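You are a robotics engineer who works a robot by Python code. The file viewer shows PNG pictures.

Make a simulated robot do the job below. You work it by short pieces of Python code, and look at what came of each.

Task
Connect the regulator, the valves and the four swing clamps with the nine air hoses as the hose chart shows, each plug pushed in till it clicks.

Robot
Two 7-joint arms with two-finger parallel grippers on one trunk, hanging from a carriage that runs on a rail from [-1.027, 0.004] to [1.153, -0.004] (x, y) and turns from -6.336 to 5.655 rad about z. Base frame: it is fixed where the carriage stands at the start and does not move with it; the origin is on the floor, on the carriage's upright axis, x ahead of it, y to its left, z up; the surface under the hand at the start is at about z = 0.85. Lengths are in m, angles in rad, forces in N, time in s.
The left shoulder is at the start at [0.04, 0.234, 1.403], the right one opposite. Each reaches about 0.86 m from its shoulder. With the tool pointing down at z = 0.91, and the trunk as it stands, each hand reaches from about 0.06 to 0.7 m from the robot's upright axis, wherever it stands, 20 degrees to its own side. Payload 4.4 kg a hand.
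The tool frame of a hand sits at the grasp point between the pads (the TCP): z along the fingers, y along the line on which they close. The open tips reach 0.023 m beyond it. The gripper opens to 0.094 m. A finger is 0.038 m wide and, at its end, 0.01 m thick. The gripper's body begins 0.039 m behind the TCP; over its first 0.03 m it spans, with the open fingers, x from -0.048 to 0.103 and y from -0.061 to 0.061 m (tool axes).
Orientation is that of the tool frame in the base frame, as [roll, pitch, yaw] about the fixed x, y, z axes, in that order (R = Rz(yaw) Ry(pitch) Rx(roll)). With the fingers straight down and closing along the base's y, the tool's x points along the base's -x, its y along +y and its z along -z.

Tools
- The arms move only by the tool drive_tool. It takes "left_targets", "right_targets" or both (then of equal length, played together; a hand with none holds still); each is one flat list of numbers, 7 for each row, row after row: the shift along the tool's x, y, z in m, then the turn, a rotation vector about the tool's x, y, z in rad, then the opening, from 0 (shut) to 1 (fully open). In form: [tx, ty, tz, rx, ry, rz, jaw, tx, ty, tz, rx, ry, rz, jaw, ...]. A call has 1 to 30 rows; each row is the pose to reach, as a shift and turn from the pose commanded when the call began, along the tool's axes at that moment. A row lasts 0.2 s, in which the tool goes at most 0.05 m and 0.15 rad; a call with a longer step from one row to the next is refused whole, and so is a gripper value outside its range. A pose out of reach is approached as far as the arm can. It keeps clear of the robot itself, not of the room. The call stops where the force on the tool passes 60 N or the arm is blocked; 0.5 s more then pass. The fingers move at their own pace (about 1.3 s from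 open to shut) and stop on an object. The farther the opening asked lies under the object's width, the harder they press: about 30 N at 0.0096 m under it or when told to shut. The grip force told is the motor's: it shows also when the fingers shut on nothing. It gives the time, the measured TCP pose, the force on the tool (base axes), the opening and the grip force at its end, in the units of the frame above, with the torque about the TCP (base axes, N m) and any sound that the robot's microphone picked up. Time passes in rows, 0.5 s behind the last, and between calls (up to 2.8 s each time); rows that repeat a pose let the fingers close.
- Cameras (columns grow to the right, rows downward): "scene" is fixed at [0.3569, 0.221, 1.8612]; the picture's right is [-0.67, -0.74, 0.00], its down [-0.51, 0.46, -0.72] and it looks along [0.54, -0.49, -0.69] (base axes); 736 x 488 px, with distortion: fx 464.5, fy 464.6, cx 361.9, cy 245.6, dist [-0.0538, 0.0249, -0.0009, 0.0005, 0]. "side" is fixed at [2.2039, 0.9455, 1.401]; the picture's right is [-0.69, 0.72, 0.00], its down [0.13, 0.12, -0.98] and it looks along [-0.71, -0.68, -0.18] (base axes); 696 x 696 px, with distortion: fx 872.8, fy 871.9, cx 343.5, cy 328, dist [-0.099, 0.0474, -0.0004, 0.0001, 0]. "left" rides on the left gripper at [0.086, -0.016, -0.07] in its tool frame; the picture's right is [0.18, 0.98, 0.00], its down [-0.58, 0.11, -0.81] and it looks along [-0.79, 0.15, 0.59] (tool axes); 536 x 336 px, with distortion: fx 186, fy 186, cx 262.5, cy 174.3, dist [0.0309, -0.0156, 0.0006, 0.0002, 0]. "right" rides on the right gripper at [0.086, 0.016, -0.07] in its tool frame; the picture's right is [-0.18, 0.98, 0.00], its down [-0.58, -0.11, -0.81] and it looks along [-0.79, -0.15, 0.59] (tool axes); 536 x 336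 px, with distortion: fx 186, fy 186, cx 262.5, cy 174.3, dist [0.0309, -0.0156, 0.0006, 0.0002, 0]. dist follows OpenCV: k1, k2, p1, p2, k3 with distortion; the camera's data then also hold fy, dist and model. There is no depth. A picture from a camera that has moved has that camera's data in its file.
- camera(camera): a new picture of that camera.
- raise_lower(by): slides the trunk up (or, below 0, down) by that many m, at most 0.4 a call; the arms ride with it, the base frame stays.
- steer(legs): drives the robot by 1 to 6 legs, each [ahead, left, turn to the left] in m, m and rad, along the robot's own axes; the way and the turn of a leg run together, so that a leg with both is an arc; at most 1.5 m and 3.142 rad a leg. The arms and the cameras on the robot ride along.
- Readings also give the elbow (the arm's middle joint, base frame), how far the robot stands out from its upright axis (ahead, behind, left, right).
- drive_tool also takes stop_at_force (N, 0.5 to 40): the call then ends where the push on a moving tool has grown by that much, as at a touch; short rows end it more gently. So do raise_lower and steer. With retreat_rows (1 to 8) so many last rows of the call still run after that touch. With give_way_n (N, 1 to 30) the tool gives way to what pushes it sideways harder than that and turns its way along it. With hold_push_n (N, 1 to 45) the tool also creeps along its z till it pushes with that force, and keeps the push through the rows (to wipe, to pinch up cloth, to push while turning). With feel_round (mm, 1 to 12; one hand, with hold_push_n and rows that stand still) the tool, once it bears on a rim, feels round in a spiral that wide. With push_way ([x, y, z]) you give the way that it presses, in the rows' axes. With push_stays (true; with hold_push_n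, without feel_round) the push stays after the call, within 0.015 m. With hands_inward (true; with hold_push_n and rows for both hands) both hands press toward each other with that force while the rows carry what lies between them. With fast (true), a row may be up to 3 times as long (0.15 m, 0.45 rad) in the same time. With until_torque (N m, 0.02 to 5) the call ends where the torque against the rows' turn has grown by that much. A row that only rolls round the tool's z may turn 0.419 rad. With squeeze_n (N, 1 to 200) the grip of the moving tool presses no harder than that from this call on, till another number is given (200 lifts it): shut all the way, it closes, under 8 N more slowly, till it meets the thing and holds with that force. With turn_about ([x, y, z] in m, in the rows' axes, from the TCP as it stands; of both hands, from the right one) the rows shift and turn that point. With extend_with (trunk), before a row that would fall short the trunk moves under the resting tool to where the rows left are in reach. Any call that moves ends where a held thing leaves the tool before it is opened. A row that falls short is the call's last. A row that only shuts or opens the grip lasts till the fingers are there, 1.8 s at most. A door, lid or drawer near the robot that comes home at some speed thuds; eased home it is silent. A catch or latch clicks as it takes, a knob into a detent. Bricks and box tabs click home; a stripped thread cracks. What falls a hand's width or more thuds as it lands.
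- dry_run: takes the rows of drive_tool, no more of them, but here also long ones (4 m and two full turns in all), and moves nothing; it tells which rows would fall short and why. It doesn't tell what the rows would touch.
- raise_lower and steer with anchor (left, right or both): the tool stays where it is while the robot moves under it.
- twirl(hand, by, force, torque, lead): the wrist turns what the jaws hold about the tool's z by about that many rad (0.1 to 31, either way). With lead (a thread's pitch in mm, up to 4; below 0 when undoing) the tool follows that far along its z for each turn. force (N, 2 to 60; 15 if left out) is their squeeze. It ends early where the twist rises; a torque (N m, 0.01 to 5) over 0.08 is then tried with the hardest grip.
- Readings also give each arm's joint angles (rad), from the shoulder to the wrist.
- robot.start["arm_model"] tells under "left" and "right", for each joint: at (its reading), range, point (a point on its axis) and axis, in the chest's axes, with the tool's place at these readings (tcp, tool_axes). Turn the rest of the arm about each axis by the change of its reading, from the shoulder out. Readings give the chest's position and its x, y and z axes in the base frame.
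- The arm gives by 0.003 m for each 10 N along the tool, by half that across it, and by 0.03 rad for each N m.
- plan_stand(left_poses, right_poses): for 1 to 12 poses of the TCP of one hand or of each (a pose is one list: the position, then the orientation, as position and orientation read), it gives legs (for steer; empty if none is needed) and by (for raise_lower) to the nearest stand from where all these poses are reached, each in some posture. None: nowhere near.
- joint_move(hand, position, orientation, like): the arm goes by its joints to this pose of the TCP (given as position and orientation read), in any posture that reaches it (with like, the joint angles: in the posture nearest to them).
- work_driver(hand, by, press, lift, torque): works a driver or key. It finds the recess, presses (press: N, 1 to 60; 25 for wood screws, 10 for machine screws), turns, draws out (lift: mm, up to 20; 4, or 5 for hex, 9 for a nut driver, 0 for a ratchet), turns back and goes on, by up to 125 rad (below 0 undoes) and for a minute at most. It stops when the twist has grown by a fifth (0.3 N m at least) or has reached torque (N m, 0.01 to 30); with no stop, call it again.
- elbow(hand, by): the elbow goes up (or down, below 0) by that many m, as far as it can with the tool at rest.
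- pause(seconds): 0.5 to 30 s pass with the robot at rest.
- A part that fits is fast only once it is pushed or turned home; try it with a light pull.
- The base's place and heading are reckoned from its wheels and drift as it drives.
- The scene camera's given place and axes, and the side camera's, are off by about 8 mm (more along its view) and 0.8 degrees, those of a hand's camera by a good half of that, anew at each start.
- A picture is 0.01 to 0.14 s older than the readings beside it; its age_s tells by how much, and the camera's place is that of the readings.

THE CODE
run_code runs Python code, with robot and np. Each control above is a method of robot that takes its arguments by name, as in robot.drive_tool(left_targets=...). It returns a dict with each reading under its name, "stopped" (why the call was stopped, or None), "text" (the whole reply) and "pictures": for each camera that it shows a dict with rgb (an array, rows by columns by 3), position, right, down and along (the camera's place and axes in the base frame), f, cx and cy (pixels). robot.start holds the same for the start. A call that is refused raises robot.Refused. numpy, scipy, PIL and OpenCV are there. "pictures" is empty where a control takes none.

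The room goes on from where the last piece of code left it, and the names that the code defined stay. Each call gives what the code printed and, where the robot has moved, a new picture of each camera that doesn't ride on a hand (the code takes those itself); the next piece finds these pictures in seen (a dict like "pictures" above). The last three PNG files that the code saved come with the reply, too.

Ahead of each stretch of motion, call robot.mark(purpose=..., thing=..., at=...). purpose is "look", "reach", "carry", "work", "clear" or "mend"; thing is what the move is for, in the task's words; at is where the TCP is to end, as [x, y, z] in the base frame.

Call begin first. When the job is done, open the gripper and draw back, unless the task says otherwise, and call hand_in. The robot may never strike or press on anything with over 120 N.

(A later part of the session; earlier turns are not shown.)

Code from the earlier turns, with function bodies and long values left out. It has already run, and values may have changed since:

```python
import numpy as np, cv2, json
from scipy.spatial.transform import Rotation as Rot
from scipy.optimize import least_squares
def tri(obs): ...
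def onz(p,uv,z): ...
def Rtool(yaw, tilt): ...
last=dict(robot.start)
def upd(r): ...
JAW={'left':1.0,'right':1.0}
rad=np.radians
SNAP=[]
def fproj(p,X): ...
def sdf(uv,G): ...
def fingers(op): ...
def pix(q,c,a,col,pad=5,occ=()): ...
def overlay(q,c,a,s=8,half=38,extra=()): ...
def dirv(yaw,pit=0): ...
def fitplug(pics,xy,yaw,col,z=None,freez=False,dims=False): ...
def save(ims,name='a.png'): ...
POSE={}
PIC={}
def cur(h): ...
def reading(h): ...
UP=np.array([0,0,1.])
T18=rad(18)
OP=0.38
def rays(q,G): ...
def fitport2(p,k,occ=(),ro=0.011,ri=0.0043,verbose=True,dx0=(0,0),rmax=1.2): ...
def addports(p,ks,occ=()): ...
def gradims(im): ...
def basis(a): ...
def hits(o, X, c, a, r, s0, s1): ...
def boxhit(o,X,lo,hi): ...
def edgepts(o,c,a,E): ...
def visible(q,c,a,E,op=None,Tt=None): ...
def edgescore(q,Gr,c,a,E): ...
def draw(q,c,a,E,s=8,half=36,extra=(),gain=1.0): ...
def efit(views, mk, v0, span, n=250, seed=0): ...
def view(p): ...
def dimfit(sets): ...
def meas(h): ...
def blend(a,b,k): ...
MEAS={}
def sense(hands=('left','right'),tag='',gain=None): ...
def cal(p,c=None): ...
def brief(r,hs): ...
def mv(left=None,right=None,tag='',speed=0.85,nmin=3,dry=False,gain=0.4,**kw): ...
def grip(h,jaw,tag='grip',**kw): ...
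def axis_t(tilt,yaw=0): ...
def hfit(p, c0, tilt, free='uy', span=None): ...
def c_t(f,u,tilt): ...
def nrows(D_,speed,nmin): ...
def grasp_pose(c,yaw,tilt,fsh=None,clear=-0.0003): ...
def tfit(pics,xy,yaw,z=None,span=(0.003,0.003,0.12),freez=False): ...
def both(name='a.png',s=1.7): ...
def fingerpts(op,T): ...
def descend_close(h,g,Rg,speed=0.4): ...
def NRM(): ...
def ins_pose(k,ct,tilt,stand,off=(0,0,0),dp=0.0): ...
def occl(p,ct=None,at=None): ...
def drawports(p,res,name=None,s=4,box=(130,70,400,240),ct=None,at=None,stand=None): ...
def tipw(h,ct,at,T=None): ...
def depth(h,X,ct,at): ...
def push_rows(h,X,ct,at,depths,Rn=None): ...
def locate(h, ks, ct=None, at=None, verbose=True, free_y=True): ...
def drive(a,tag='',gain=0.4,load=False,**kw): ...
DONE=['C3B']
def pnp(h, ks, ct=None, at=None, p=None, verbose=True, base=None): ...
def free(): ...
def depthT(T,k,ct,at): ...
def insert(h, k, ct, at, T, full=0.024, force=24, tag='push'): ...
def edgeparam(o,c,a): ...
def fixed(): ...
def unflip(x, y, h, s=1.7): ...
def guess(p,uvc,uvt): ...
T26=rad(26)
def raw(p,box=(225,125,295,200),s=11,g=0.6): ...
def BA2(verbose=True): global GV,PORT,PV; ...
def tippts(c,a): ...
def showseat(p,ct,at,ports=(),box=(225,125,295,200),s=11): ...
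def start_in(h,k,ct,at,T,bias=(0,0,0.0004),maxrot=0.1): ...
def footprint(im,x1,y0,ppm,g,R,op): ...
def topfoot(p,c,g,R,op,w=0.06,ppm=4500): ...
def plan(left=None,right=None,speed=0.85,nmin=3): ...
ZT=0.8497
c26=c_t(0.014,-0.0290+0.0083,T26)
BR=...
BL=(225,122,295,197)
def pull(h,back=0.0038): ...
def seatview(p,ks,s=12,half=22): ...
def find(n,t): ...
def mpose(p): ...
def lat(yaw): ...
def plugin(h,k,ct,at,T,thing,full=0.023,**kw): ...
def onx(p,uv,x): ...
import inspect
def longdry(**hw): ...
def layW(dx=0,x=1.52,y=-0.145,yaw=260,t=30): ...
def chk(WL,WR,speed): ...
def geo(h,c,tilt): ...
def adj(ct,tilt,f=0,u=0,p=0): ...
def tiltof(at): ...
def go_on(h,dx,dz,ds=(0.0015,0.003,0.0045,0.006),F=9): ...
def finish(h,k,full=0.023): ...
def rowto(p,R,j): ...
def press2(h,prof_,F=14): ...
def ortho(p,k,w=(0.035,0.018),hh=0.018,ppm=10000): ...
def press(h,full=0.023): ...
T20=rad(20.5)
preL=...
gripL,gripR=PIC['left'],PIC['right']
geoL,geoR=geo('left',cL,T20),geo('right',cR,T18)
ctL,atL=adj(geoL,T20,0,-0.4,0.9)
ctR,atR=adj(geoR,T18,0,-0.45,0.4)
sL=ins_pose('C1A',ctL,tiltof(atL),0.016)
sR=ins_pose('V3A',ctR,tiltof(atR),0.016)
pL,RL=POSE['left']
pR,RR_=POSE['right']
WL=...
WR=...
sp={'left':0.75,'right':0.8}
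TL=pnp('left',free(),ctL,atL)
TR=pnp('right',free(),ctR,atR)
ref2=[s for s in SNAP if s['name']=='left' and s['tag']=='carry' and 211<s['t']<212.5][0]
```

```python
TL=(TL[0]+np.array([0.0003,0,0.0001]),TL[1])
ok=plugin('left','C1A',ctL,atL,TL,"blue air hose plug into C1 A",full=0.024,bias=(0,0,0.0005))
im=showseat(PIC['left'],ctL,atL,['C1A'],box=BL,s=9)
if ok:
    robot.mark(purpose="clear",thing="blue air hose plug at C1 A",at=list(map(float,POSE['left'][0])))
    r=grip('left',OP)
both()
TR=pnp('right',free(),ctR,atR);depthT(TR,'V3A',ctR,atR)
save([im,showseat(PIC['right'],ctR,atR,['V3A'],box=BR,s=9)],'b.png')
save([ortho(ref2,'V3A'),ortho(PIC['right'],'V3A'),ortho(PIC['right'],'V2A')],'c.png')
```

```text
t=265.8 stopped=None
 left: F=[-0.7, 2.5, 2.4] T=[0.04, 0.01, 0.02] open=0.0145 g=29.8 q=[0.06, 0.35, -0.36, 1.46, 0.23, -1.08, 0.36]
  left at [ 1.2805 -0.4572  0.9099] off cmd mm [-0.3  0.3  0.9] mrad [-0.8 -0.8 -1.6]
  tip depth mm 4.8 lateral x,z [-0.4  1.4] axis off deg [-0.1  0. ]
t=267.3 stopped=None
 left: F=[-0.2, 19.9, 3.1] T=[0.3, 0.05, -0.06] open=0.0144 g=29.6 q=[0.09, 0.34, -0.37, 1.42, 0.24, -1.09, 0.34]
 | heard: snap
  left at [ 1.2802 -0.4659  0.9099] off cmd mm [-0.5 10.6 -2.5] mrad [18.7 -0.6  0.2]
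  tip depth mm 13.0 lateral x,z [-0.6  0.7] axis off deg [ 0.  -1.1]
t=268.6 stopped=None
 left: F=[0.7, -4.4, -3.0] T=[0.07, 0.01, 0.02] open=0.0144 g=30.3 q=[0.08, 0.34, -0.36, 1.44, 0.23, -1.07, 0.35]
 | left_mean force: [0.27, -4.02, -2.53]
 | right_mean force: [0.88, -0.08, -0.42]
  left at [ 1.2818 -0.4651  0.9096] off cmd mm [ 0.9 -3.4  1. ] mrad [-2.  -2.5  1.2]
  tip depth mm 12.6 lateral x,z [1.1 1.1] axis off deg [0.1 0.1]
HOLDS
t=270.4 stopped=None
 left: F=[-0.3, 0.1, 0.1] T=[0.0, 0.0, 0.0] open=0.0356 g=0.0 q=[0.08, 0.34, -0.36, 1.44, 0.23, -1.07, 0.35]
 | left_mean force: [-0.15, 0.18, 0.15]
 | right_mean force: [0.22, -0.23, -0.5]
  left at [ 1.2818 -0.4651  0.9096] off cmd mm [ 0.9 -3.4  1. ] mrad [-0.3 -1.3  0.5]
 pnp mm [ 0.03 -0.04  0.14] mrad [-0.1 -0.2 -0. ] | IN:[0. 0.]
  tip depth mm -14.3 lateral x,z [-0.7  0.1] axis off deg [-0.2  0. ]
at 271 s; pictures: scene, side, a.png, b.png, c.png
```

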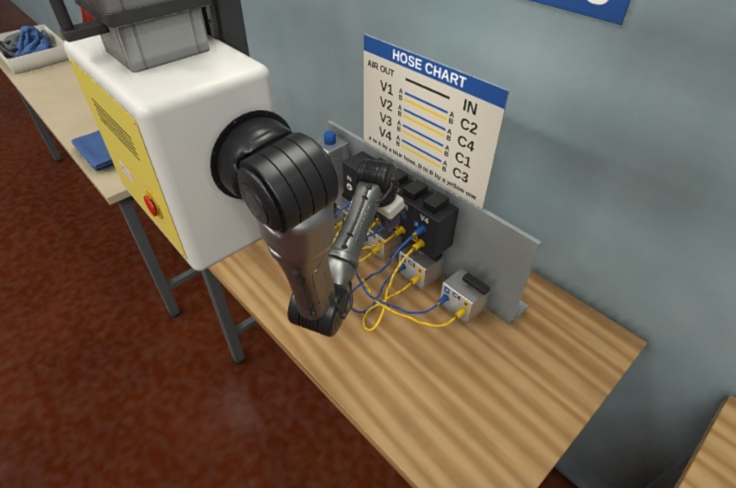

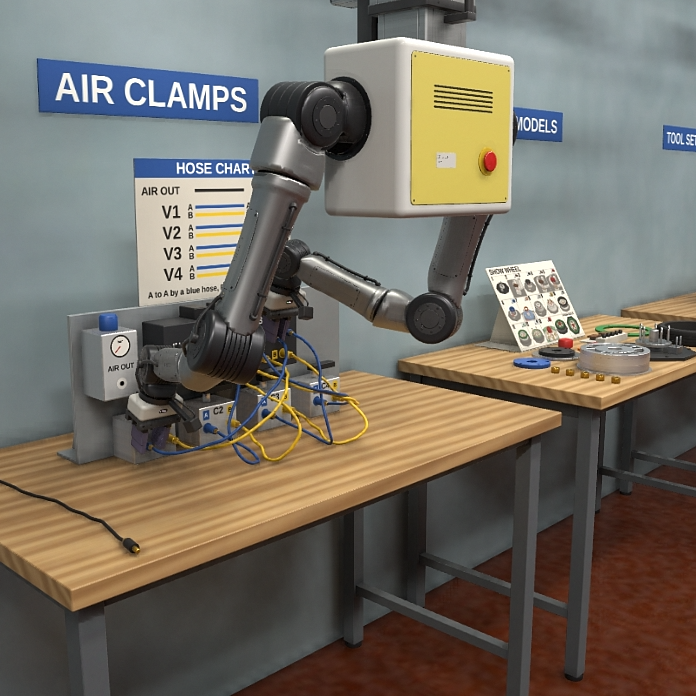

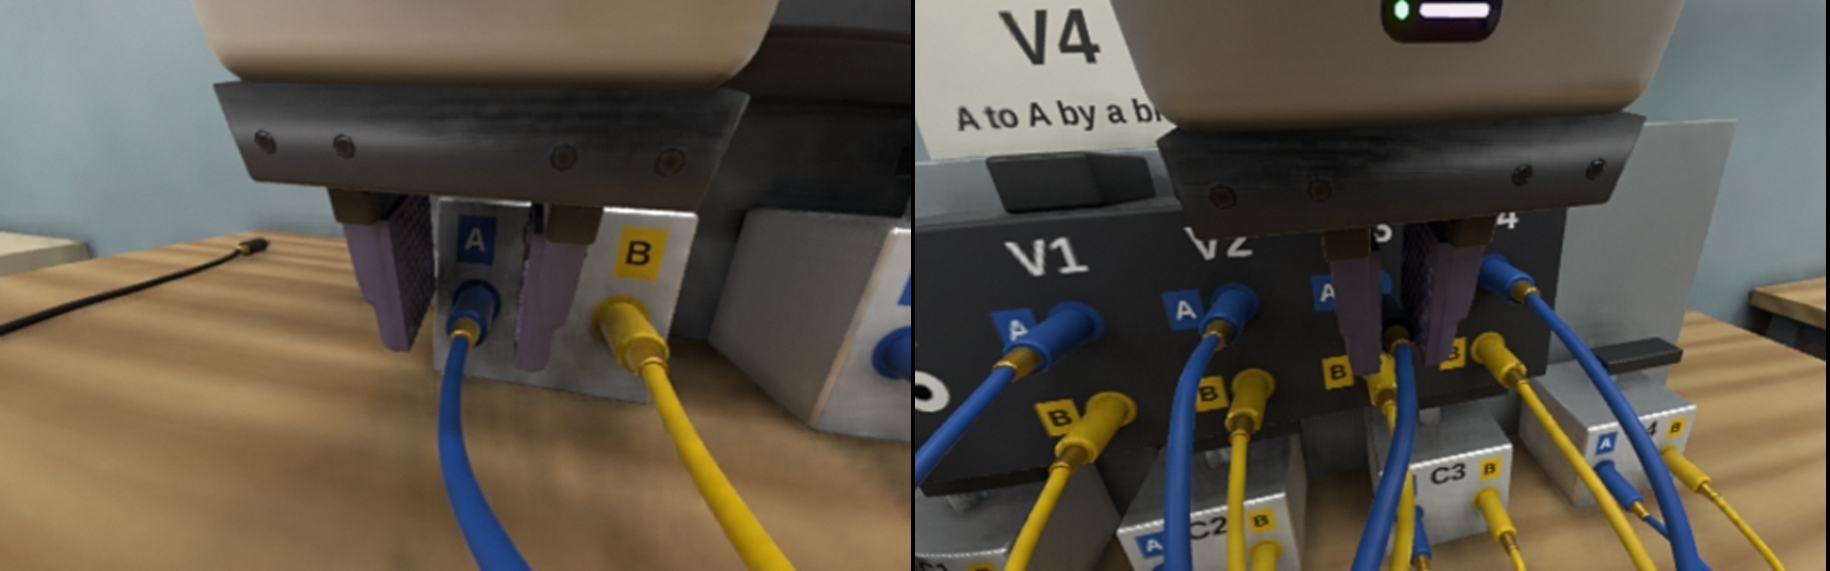

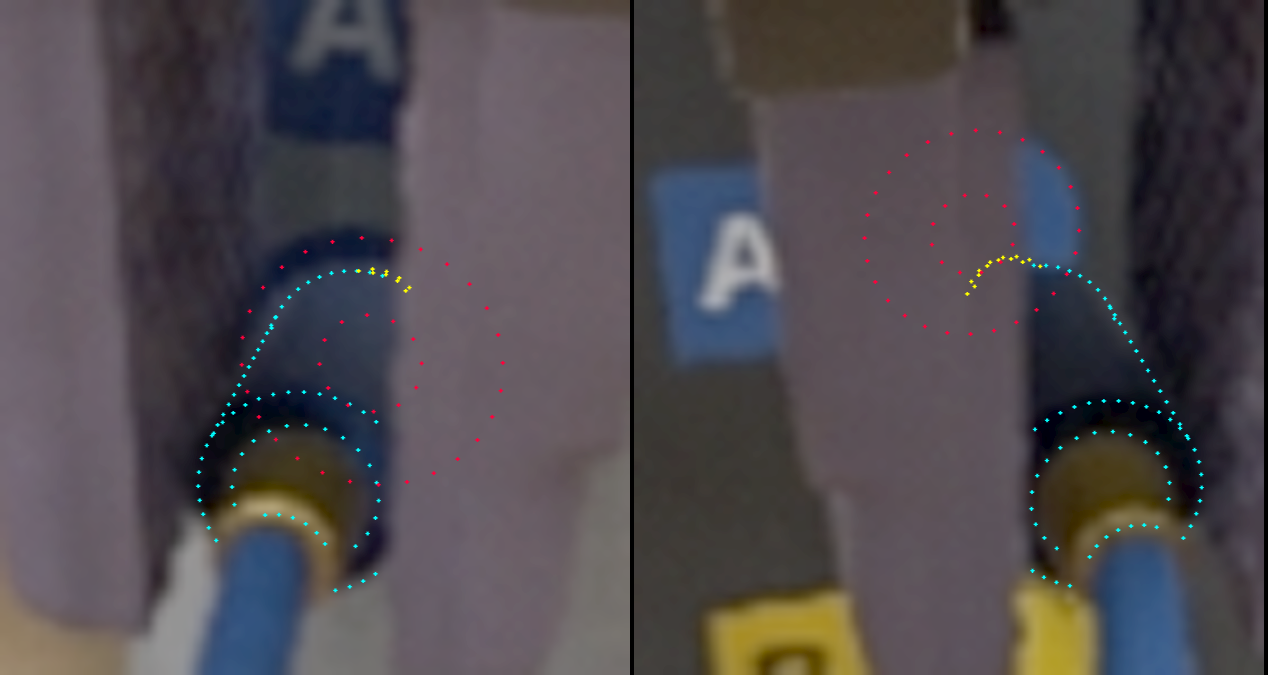

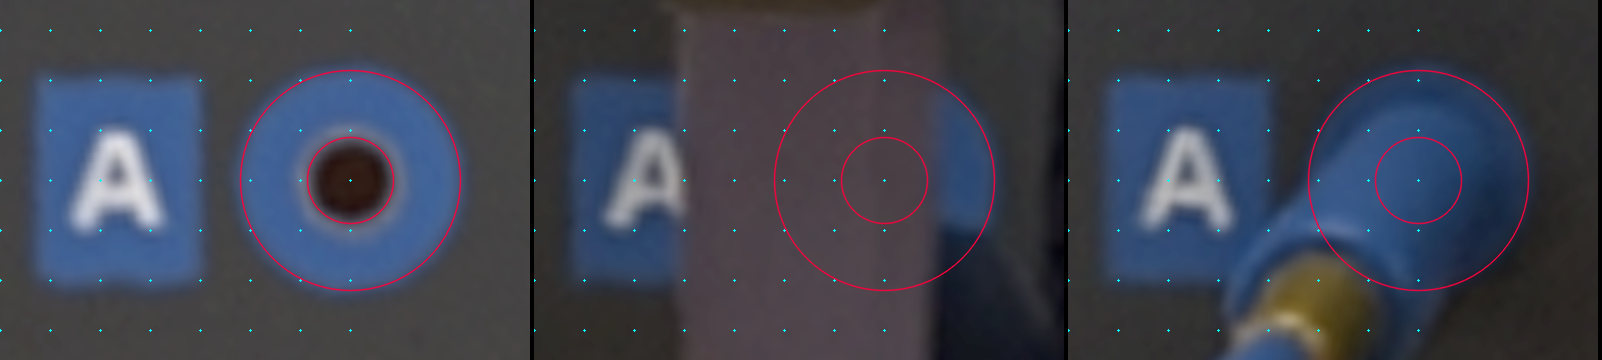

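```python
TR=(TR[0]+np.array([0.0,0,-0.00015]),TR[1])
ok=plugin('right','V3A',ctR,atR,TR,"blue air hose plug into V3 A",bias=(0,0,0.0005))
both()
save([showseat(PIC['right'],ctR,atR,['V3A'],box=BR,s=9),raw(PIC['right'],BR,9)],'b.png')
print(DONE,len(DONE))
```

```text
t=272.7 stopped=None
 right: F=[-1.9, 2.3, -0.4] T=[-0.05, 0.04, -0.09] open=0.0146 g=30.0 q=[0.15, -0.14, -0.45, 1.8, -0.19, -1.71, 0.39]
  right at [ 0.9748 -0.4544  1.0894] off cmd mm [-0.6  1.5  0.6] mrad [-0.1  2.3  1.1]
  tip depth mm 3.5 lateral x,z [-0.6  1.1] axis off deg [0.1 0. ]
t=274.1 stopped=None
 right: F=[-3.6, 18.4, 2.3] T=[0.22, 0.13, -0.17] open=0.0146 g=30.6 q=[0.18, -0.14, -0.44, 1.76, -0.18, -1.71, 0.39]
 | heard: snap
  right at [ 0.9759 -0.4655  1.0898] off cmd mm [0.6 8.5 0.1] mrad [15.4  3.9 -0.4]
  tip depth mm 14.2 lateral x,z [0.5 0.8] axis off deg [-0.  -0.9]
t=275.2 stopped=None
 right: F=[-0.1, -7.6, -3.1] T=[-0.04, 0.0, -0.03] open=0.0145 g=30.1 q=[0.17, -0.14, -0.44, 1.77, -0.18, -1.69, 0.39]
 | left_mean force: [-0.13, 0.91, -0.46]
 | right_mean force: [-0.39, -8.68, -3.24]
  right at [ 0.9748 -0.4648  1.089 ] off cmd mm [-0.5 -3.4  0.7] mrad [-7.   1.6  1.6]
  tip depth mm 13.9 lateral x,z [-0.5  0.9] axis off deg [0.1 0.4]
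HOLDS
['C3B', 'C2B', 'C2A', 'V1B', 'V1A', 'C3A', 'V4B', 'V4A', 'C4B', 'V2B', 'C4A', 'V2A', 'C1B', 'V3B', 'C1A', 'V3A'] 16
at 275 s; pictures: scene, side, a.png, b.png
```

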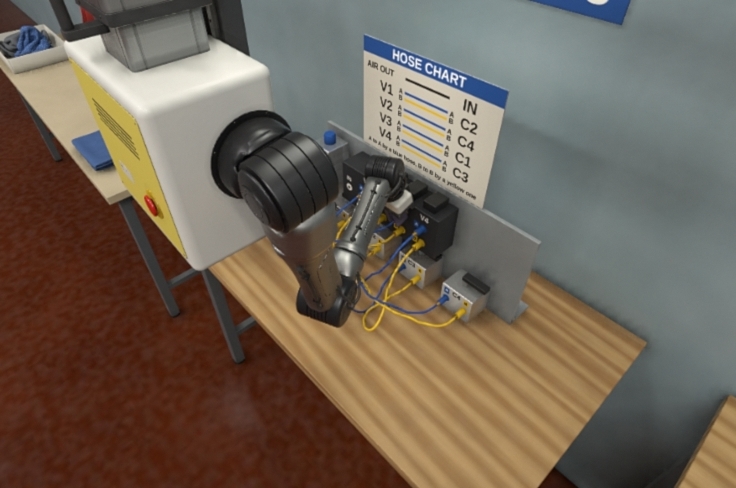

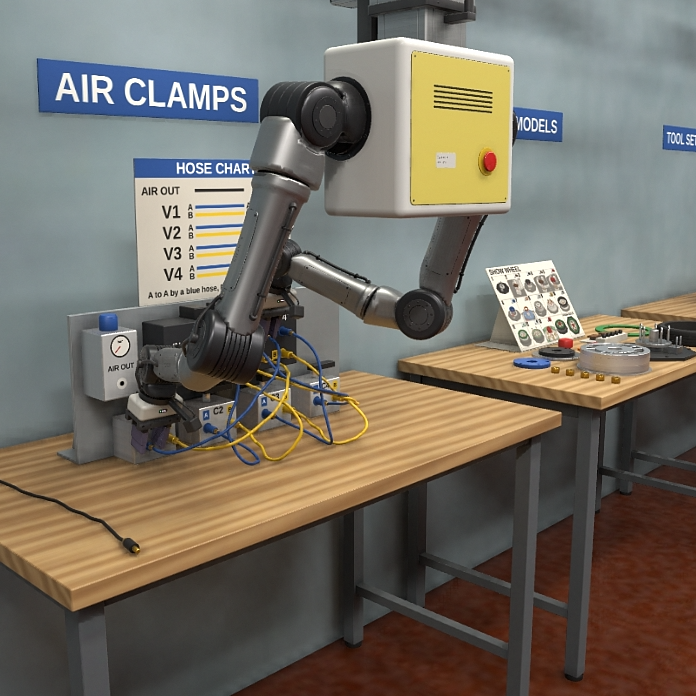

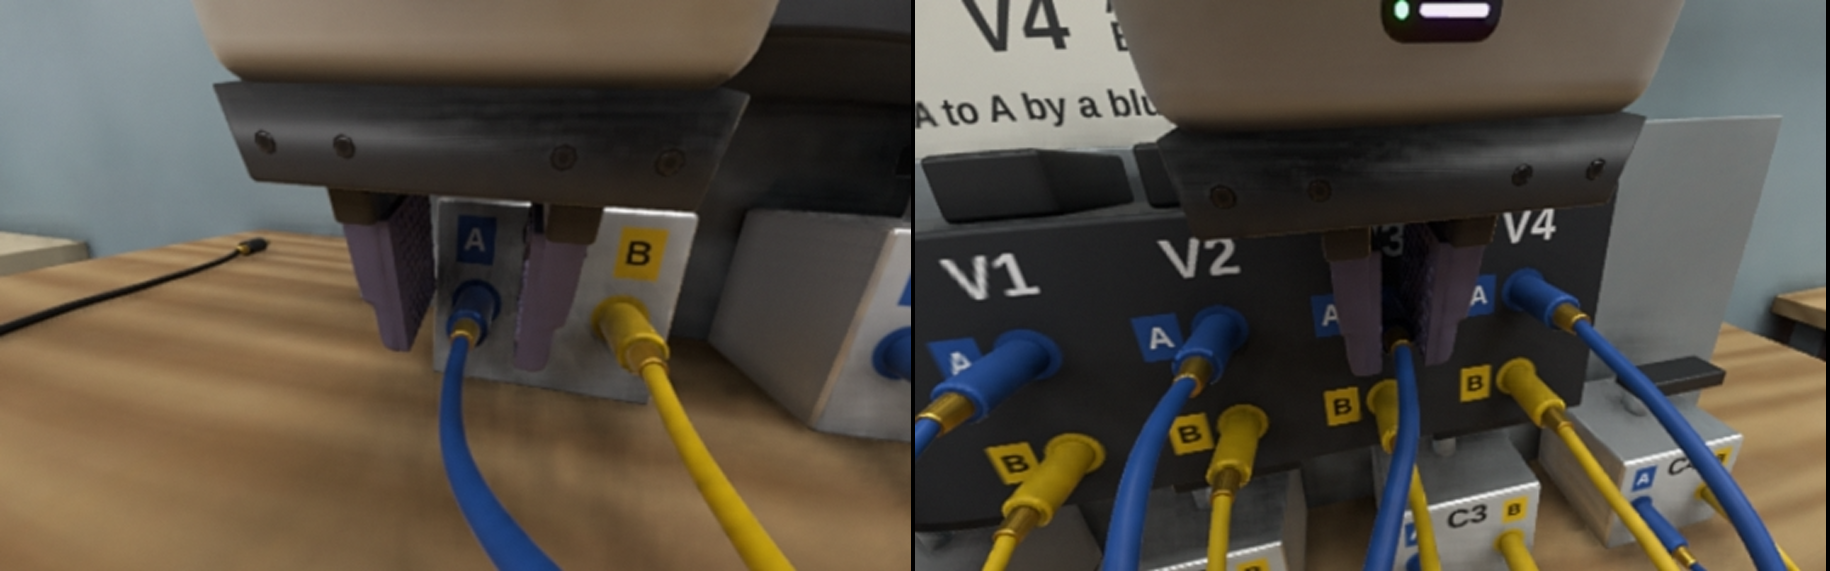

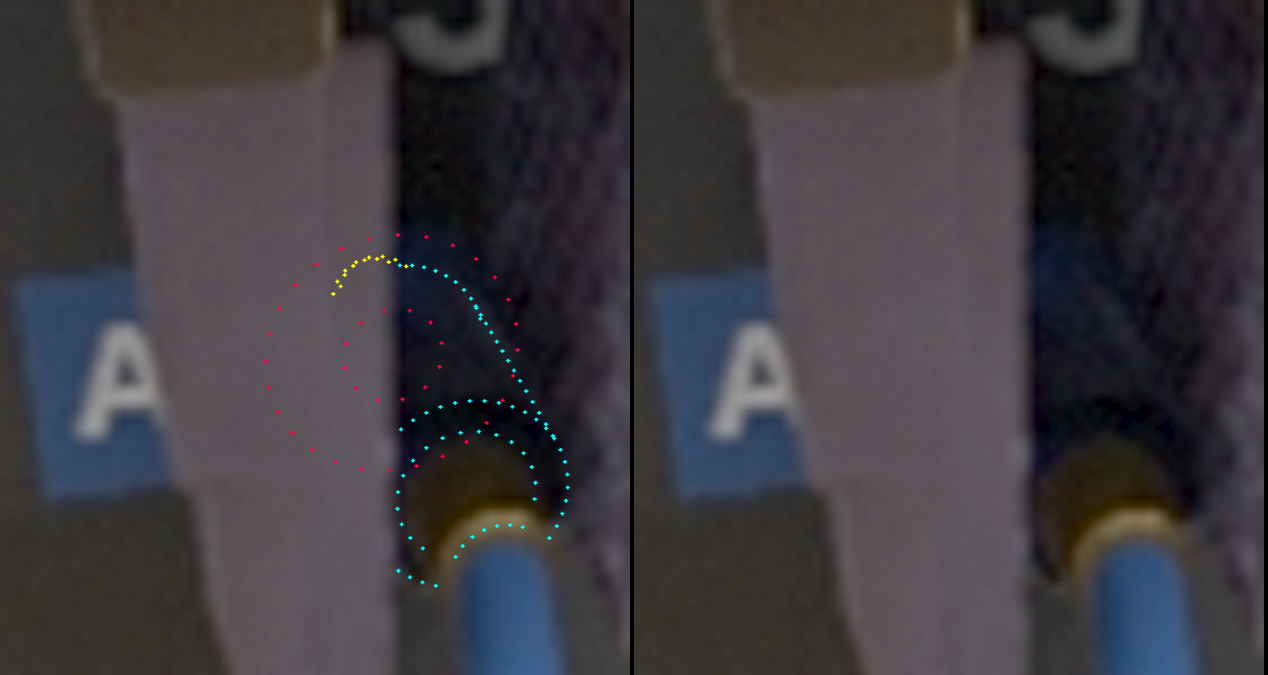

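```python
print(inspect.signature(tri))
pa=PIC['left'];pb=preL
print(onz(cal(pa),unflip(253,246,'left'),ZT+0.008),onz(cal(pb),unflip(784,275,'left'),ZT+0.008))
def tri2(obs):
    f=lambda X:np.concatenate([fproj(cal(p),X)[0]-np.array(u) for p,u in obs]+[[(X[2]-ZT-0.008)*2000]])
    s=least_squares(f,[1.55,-0.65,0.858]);print(np.round(s.fun,2));return s.x
k2=tri2([(pa,unflip(253,246,'left')),(pb,unflip(784,275,'left'))]);print(k2)
c2,y2,i2=tfit([pa,pb],k2[:2],rad(-80),span=(0.01,0.01,0.3))
Sc,Sd=fixed();c1,y1,i1=tfit([Sd],(1.527,-0.142),rad(80),span=(0.008,0.008,0.3))
save(list(i2)+list(i1),'a.png')
g2,Rg2=grasp_pose(c2,y2,T26,fsh=0.0255);g1,Rg1=grasp_pose(c1,y1,T26,fsh=0.0255)
pL,RL=POSE['left']
longdry(left=[(pL+np.array([0,0.02,0.05]),RL),((1.40,-0.42,1.0),Rtool(rad(-88),T26)),(g2+UP*0.045,Rg2),(g2,Rg2)])
longdry(left=[(pL+np.array([0,0.02,0.05]),RL),((1.36,-0.33,1.03),Rtool(rad(-45),T26)),((1.48,-0.22,1.0),Rtool(rad(30),T26)),(g1+UP*0.045,Rg1),(g1,Rg1)])
```

```text
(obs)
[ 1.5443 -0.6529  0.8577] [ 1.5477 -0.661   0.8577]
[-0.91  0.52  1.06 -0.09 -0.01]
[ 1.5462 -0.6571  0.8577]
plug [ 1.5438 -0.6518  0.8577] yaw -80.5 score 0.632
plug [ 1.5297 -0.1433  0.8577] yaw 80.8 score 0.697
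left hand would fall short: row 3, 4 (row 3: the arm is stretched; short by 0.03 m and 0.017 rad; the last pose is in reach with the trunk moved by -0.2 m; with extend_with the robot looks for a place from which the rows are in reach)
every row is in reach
at 275 s; pictures: scene, side, a.png
```

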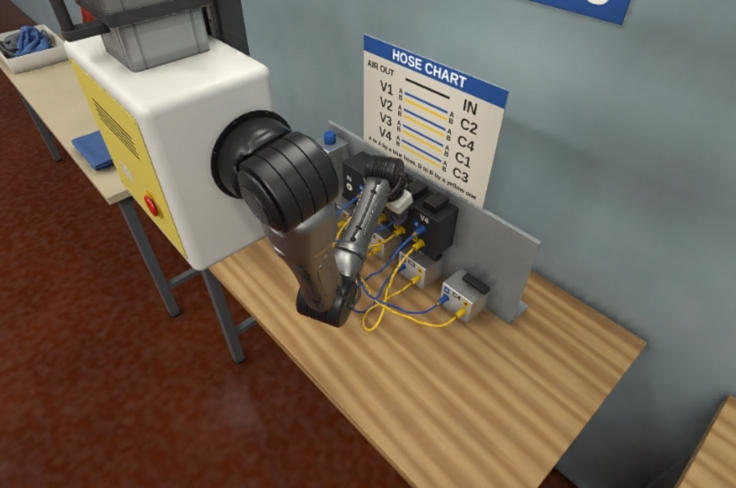

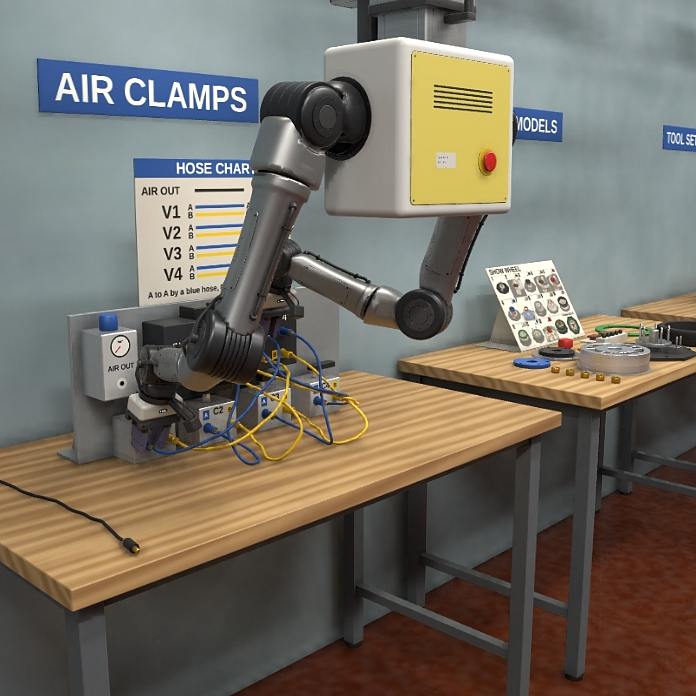

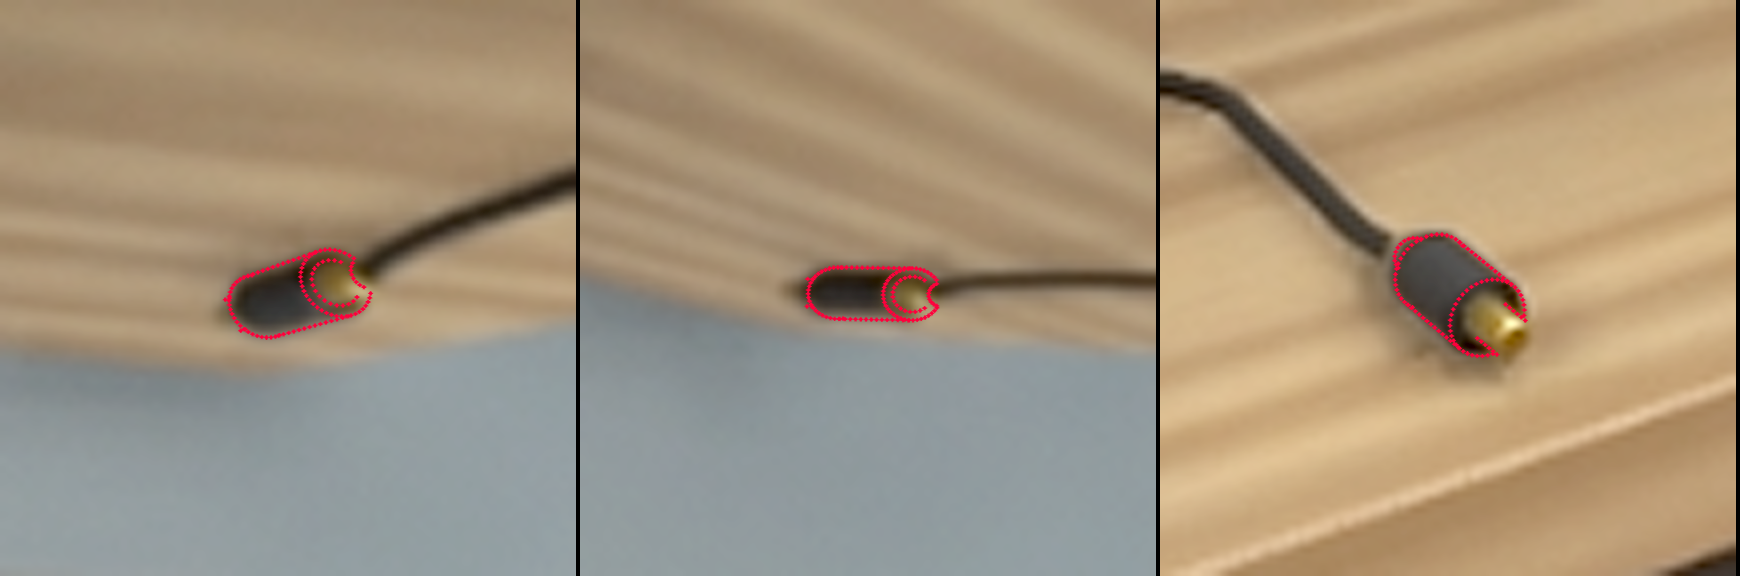

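```python
pL,RL=POSE['left'];pR,RR_=POSE['right']
DZ=0.15
JAW['right']=OP;DELAY={'right':1}
WL=[(pL+np.array([0,0.02,0.045]),RL),((1.33,-0.405,1.02),Rtool(rad(-88),rad(22))),((1.46,-0.46,1.08),Rtool(rad(-84),rad(25))),((1.53,-0.57,1.085),Rtool(rad(-81),T26)),(g2+UP*(0.045+DZ),Rg2)]
WR=[(pR+np.array([0,0.025,0.035]),RR_),((0.92,-0.38,1.15),Rtool(rad(268),T18)),((0.76,-0.35,1.14),Rtool(rad(275),T18)),((0.63,-0.33,1.13),Rtool(rad(285),T18))]
sp={'left':0.8,'right':0.7}
r=mv(left=WL,right=WR,speed=sp,dry=True)
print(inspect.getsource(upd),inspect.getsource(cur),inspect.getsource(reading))
ps=[list(map(float,list(p_)+list(Rot.from_matrix(Rg2).as_euler('xyz')))) for p_ in(g2,g2+UP*0.045)]
print(robot.plan_stand(left_poses=ps)['text'])
save([cv2.resize(gripL['rgb'][::-1,::-1],None,fx=1,fy=1)]+[raw([s for s in SNAP if s['name']=='left' and 181<s['t']<182][0],(50,240,130,336),6,1.0)],'a.png')
```

```text
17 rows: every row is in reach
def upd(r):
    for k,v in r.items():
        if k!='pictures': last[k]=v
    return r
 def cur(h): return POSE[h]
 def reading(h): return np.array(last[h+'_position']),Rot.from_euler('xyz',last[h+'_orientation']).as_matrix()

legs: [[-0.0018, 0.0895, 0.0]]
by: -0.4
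at 275 s; pictures: scene, side, a.png
```

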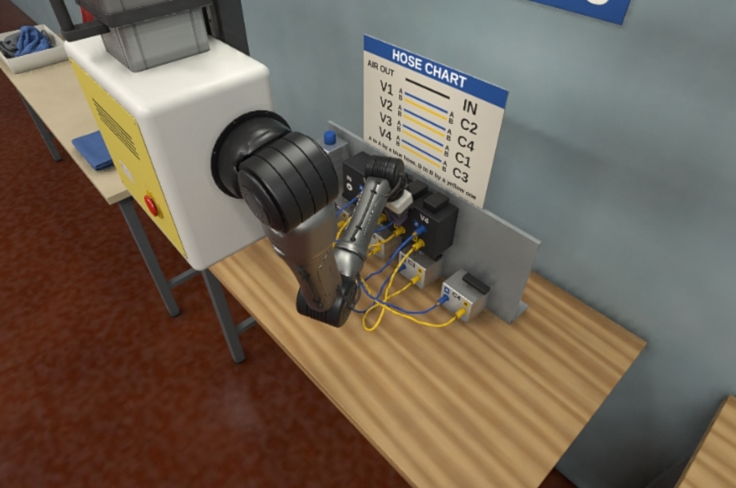

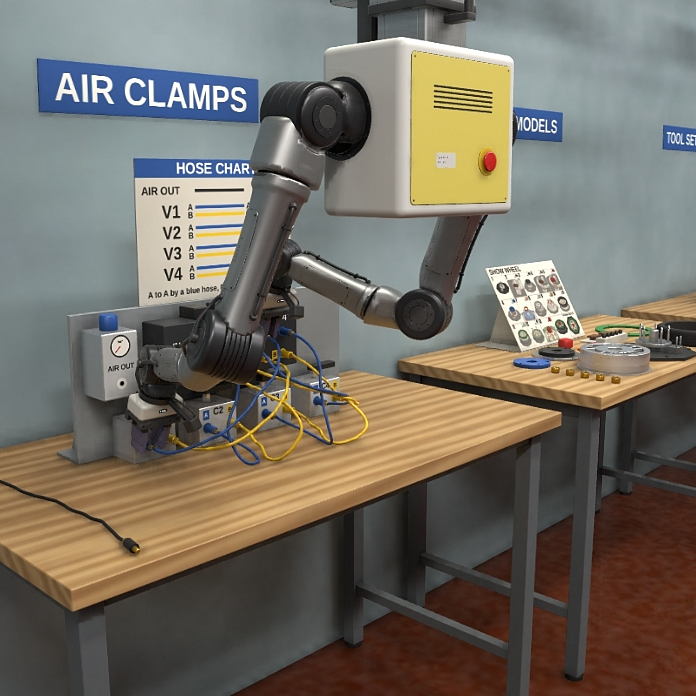

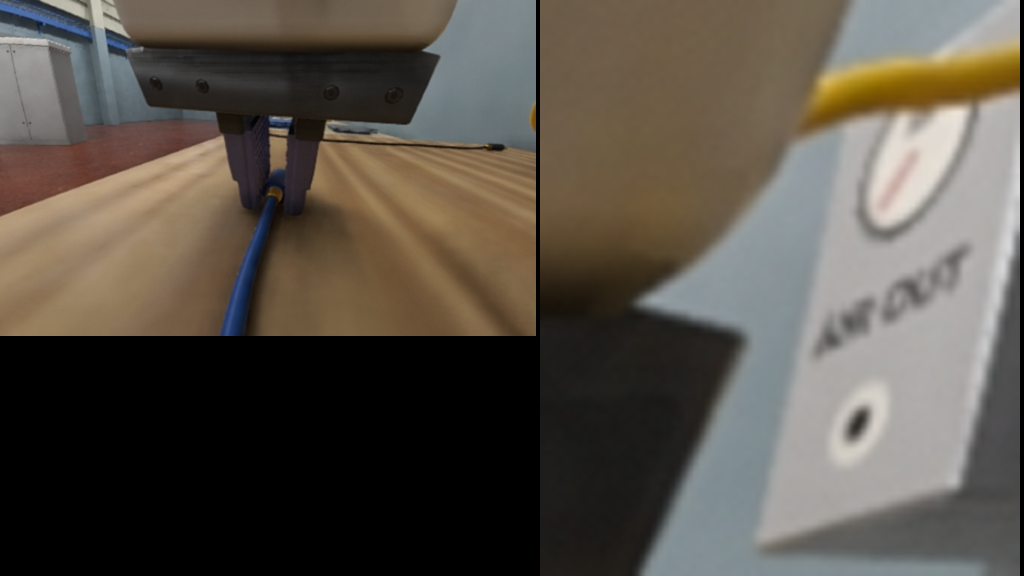

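```python
r=longdry(left=WL+[(g2+UP*(DZ-0.012),Rg2)])
if 'every row is in reach' in r['text']:
    robot.mark(purpose="reach",thing="black air hose, plug for IN",at=list(map(float,g2)))
    r=mv(left=WL,right=WR,speed=sp,tag='pre',gain=0.7);DELAY={}
    print(r['left_elbow'],r['right_elbow'],[ (k,v) for k,v in r.items() if 'chest' in k])
    both()
```

```text
every row is in reach
t=279.5 stopped=None
 left: F=[0.2, 0.6, 0.1] T=[-0.02, -0.02, 0.02] open=0.0356 g=0.2 q=[0.59, 0.59, -0.19, 0.94, 0.6, -1.08, -0.02]
 right: F=[-0.3, 0.5, -0.1] T=[-0.01, 0.0, 0.0] open=0.0356 g=0.1 q=[-0.27, 0.44, 0.29, 2.24, 0.61, -1.71, -0.2]
  left at [ 1.5415 -0.6405  1.0746] off cmd mm [-0.2 -1.1  1.2] mrad [-0.3 -1.9  2.6]
  right at [ 0.6299 -0.3299  1.1316] off cmd mm [-0.1  0.1  1.6] mrad [-1.4  0.7  1.3]
[1.4518, -0.2545, 1.2572] [0.6183, 0.0242, 1.1674] [('chest position', [1.0203, -0.0041, 1.5019]), ('chest axes', [[-0.0185, -0.9998, -0.0001], [0.9998, -0.0185, 0.0001], [-0.0001, -0.0001, 1.0]])]
at 279 s; pictures: scene, side, a.png
```

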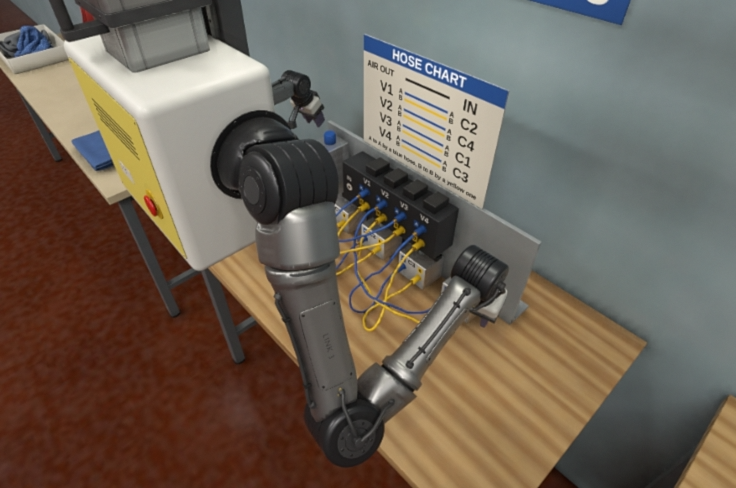

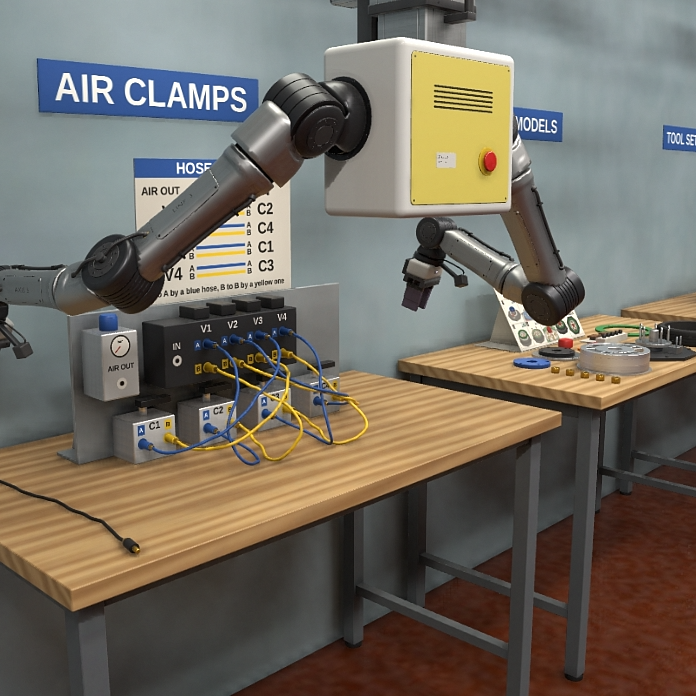

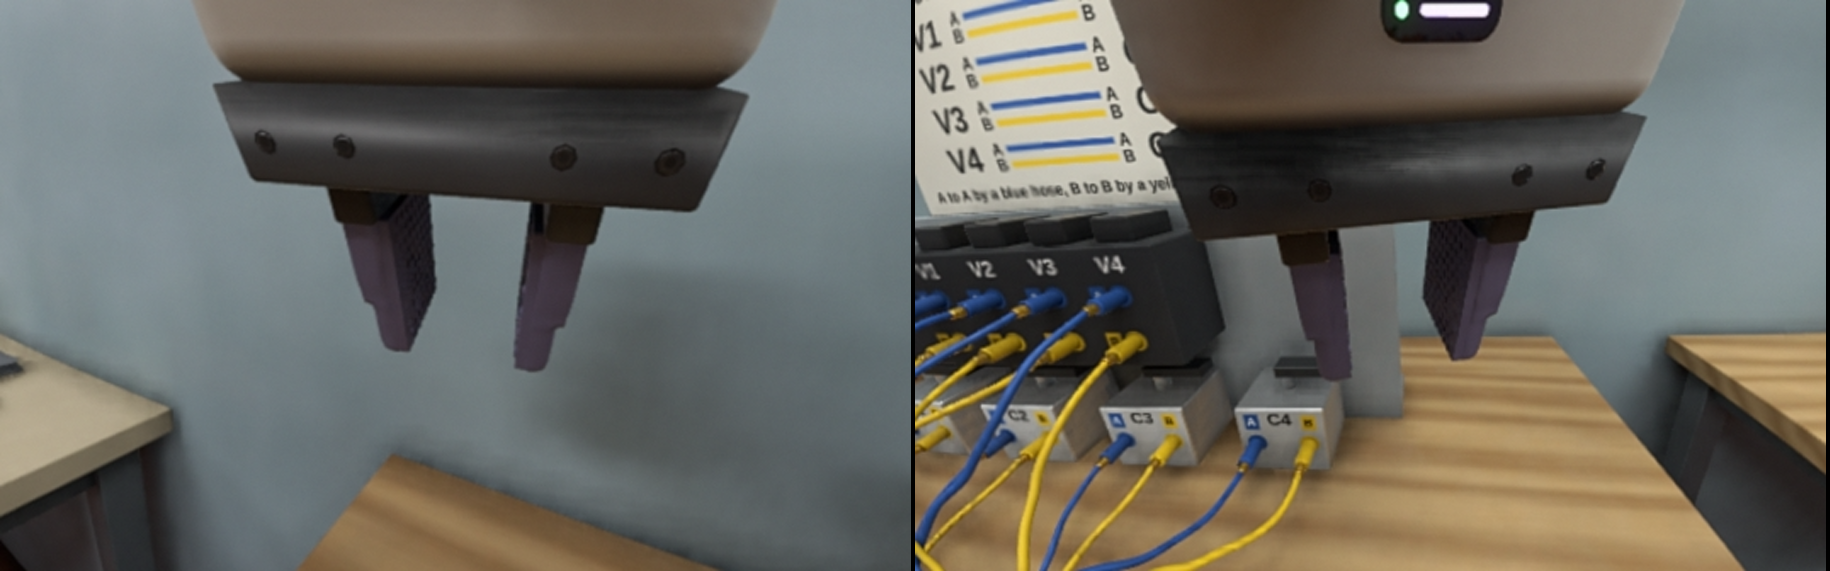

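```python
def trunk(by,tag='trunk'):
    z0=last['chest position'][2];r=upd(robot.raise_lower(by=by));brief(r,['left','right']);dz=r['chest position'][2]-z0;print('chest moved',round(dz,4))
    for h in POSE: POSE[h]=(POSE[h][0]+UP*by,POSE[h][1])
    cmd=dict(POSE);sense(tag=tag,gain={'left':0.7,'right':0.7})
    for h in POSE: print(h,MEAS[h][0],'off',np.round((MEAS[h][0]-cmd[h][0])*1e3,1))
    return r
robot.mark(purpose="reach",thing="black air hose, plug for IN",at=list(map(float,g2)))
r=trunk(-DZ,'pre');preL=PIC['left']
both()
cL,yL,iL=tfit([preL],c2[:2],y2,span=(0.006,0.006,0.25))
save([iL[0]],'b.png')
```

```text
t=281.9 stopped=None
 left: F=[0.0, -0.1, 0.2] T=[0.03, 0.0, 0.0] open=0.0356 g=0.1 q=[0.59, 0.59, -0.19, 0.94, 0.6, -1.08, -0.02]
 right: F=[-0.2, -0.4, -0.6] T=[0.0, -0.01, -0.01] open=0.0356 g=0.1 q=[-0.27, 0.43, 0.3, 2.24, 0.61, -1.71, -0.2]
chest moved -0.1508
left [ 1.5421 -0.6395  0.9249] off [0.5 0.7 0.7]
right [ 0.6304 -0.3298  0.9832] off [0.4 0.1 2.1]
plug [ 1.5491 -0.6579  0.8577] yaw -80.5 score 0.527
at 282 s; pictures: scene, side, a.png, b.png
```

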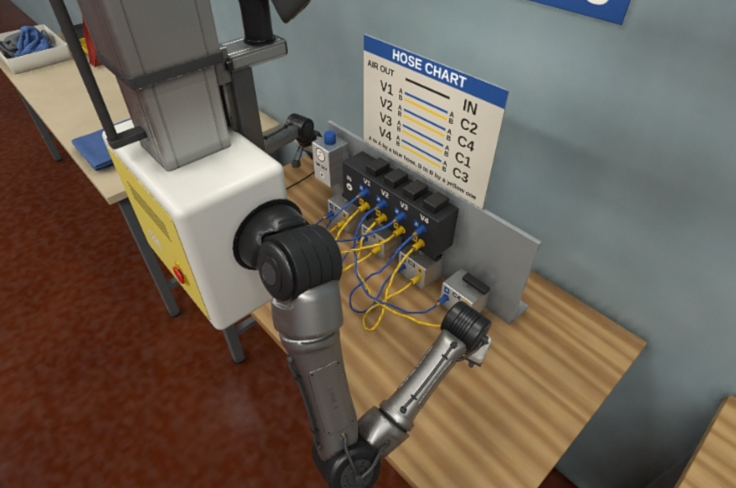

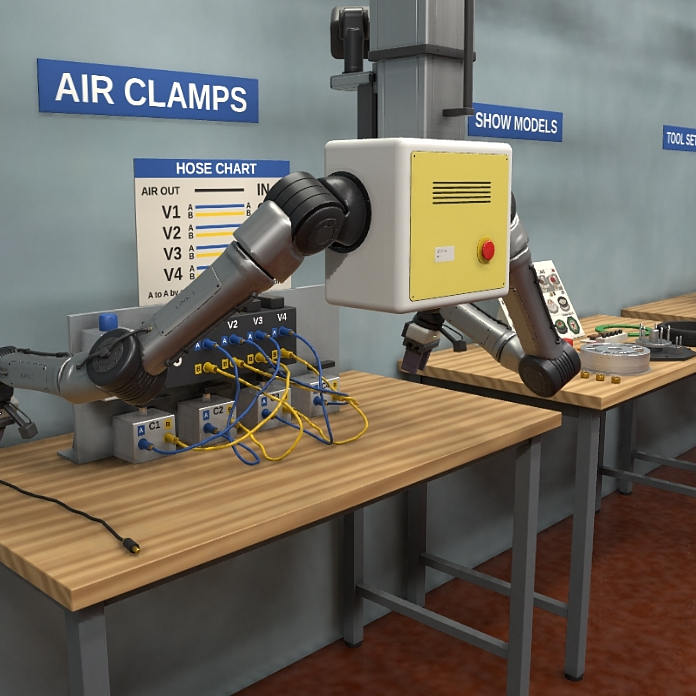

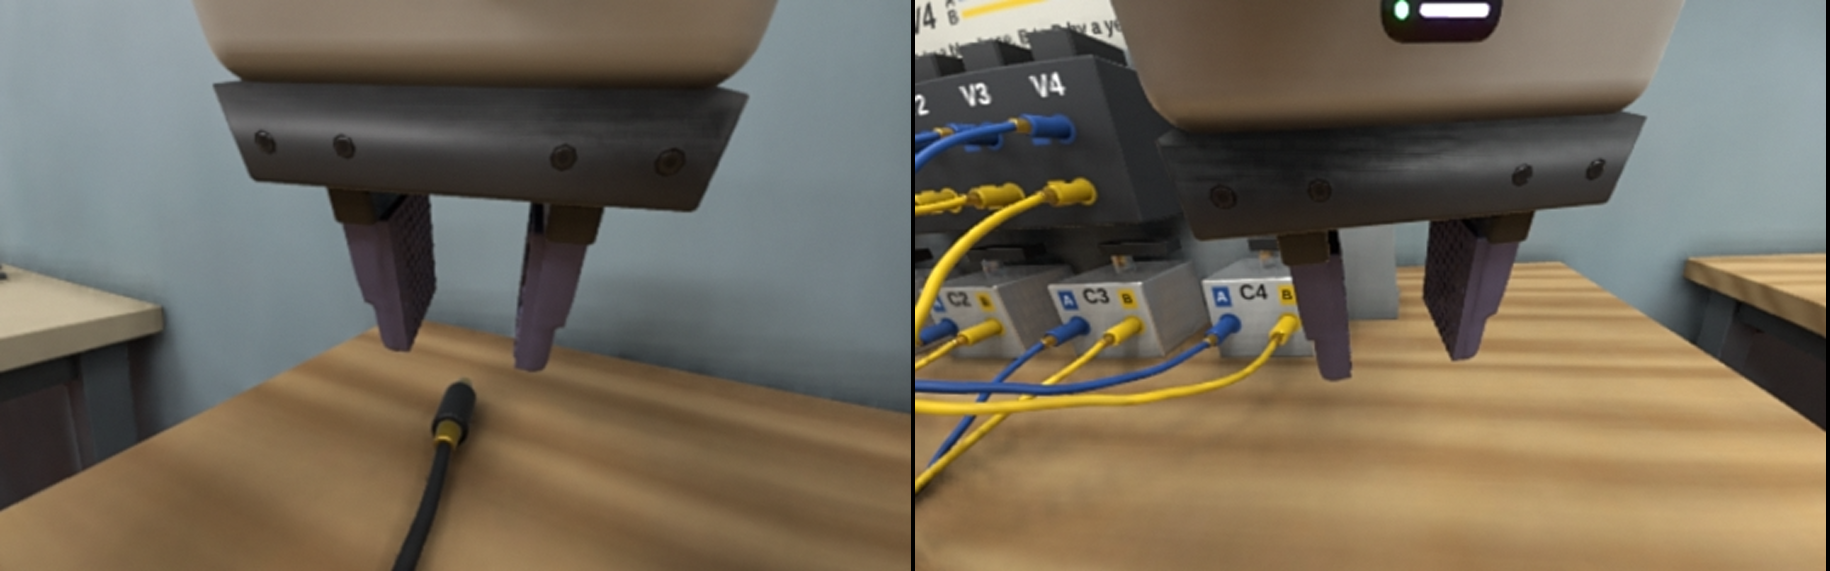

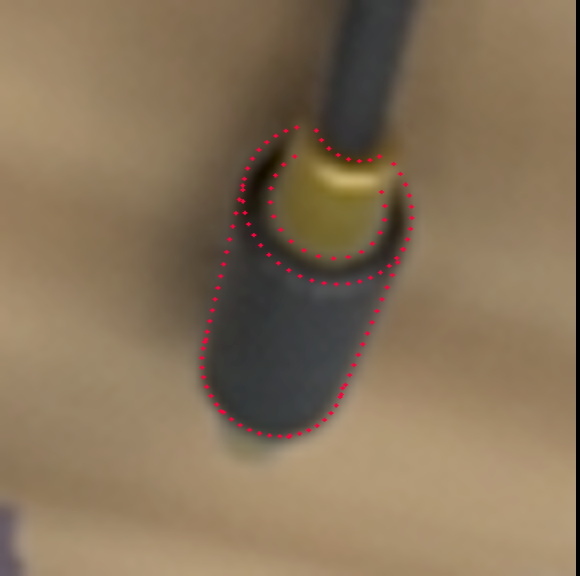

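```python
gL,RgL=grasp_pose(cL,yL,T26,fsh=0.0263,clear=-0.0007)
r=mv(left=[(gL,RgL)],speed=0.4,dry=True)
if 'every row is in reach' in r['text']:
    robot.mark(purpose="reach",thing="black air hose, plug for IN",at=list(map(float,gL)))
    CLOSE={'left'}
    r=mv(left=[(gL,RgL)],speed=0.4,tag='grip',gain=0.4);CLOSE=set()
    gripL=PIC['left'];geoL=geo('left',cL,T26);print(geoL,c26)
    hL=hfit(gripL,geoL,T26,'up',span=dict(u=0.001,p=0.04))
    save([showseat(gripL,geoL,axis_t(T26),box=BL,s=8),showseat(gripL,hL[0],hL[1],box=BL,s=8),raw(gripL,BL,8)],'b.png')
```

```text
4 rows: every row is in reach
t=283.9 stopped=None
 left: F=[-1.2, -0.4, 2.0] T=[0.03, 0.02, -0.02] open=0.0141 g=29.7 q=[0.66, 0.53, -0.2, 0.69, 0.61, -0.92, -0.14]
  left at [ 1.5484 -0.6444  0.8785] off cmd mm [1.4 0.4 0.5] mrad [ 0.2 -1.3  0.3]
[-0.003  -0.0008  0.0243] [-0.0035  0.      0.0247]
 in hand {'u': 0.23, 'p': -0.56} score 0.62
at 284 s; pictures: scene, side, b.png
```

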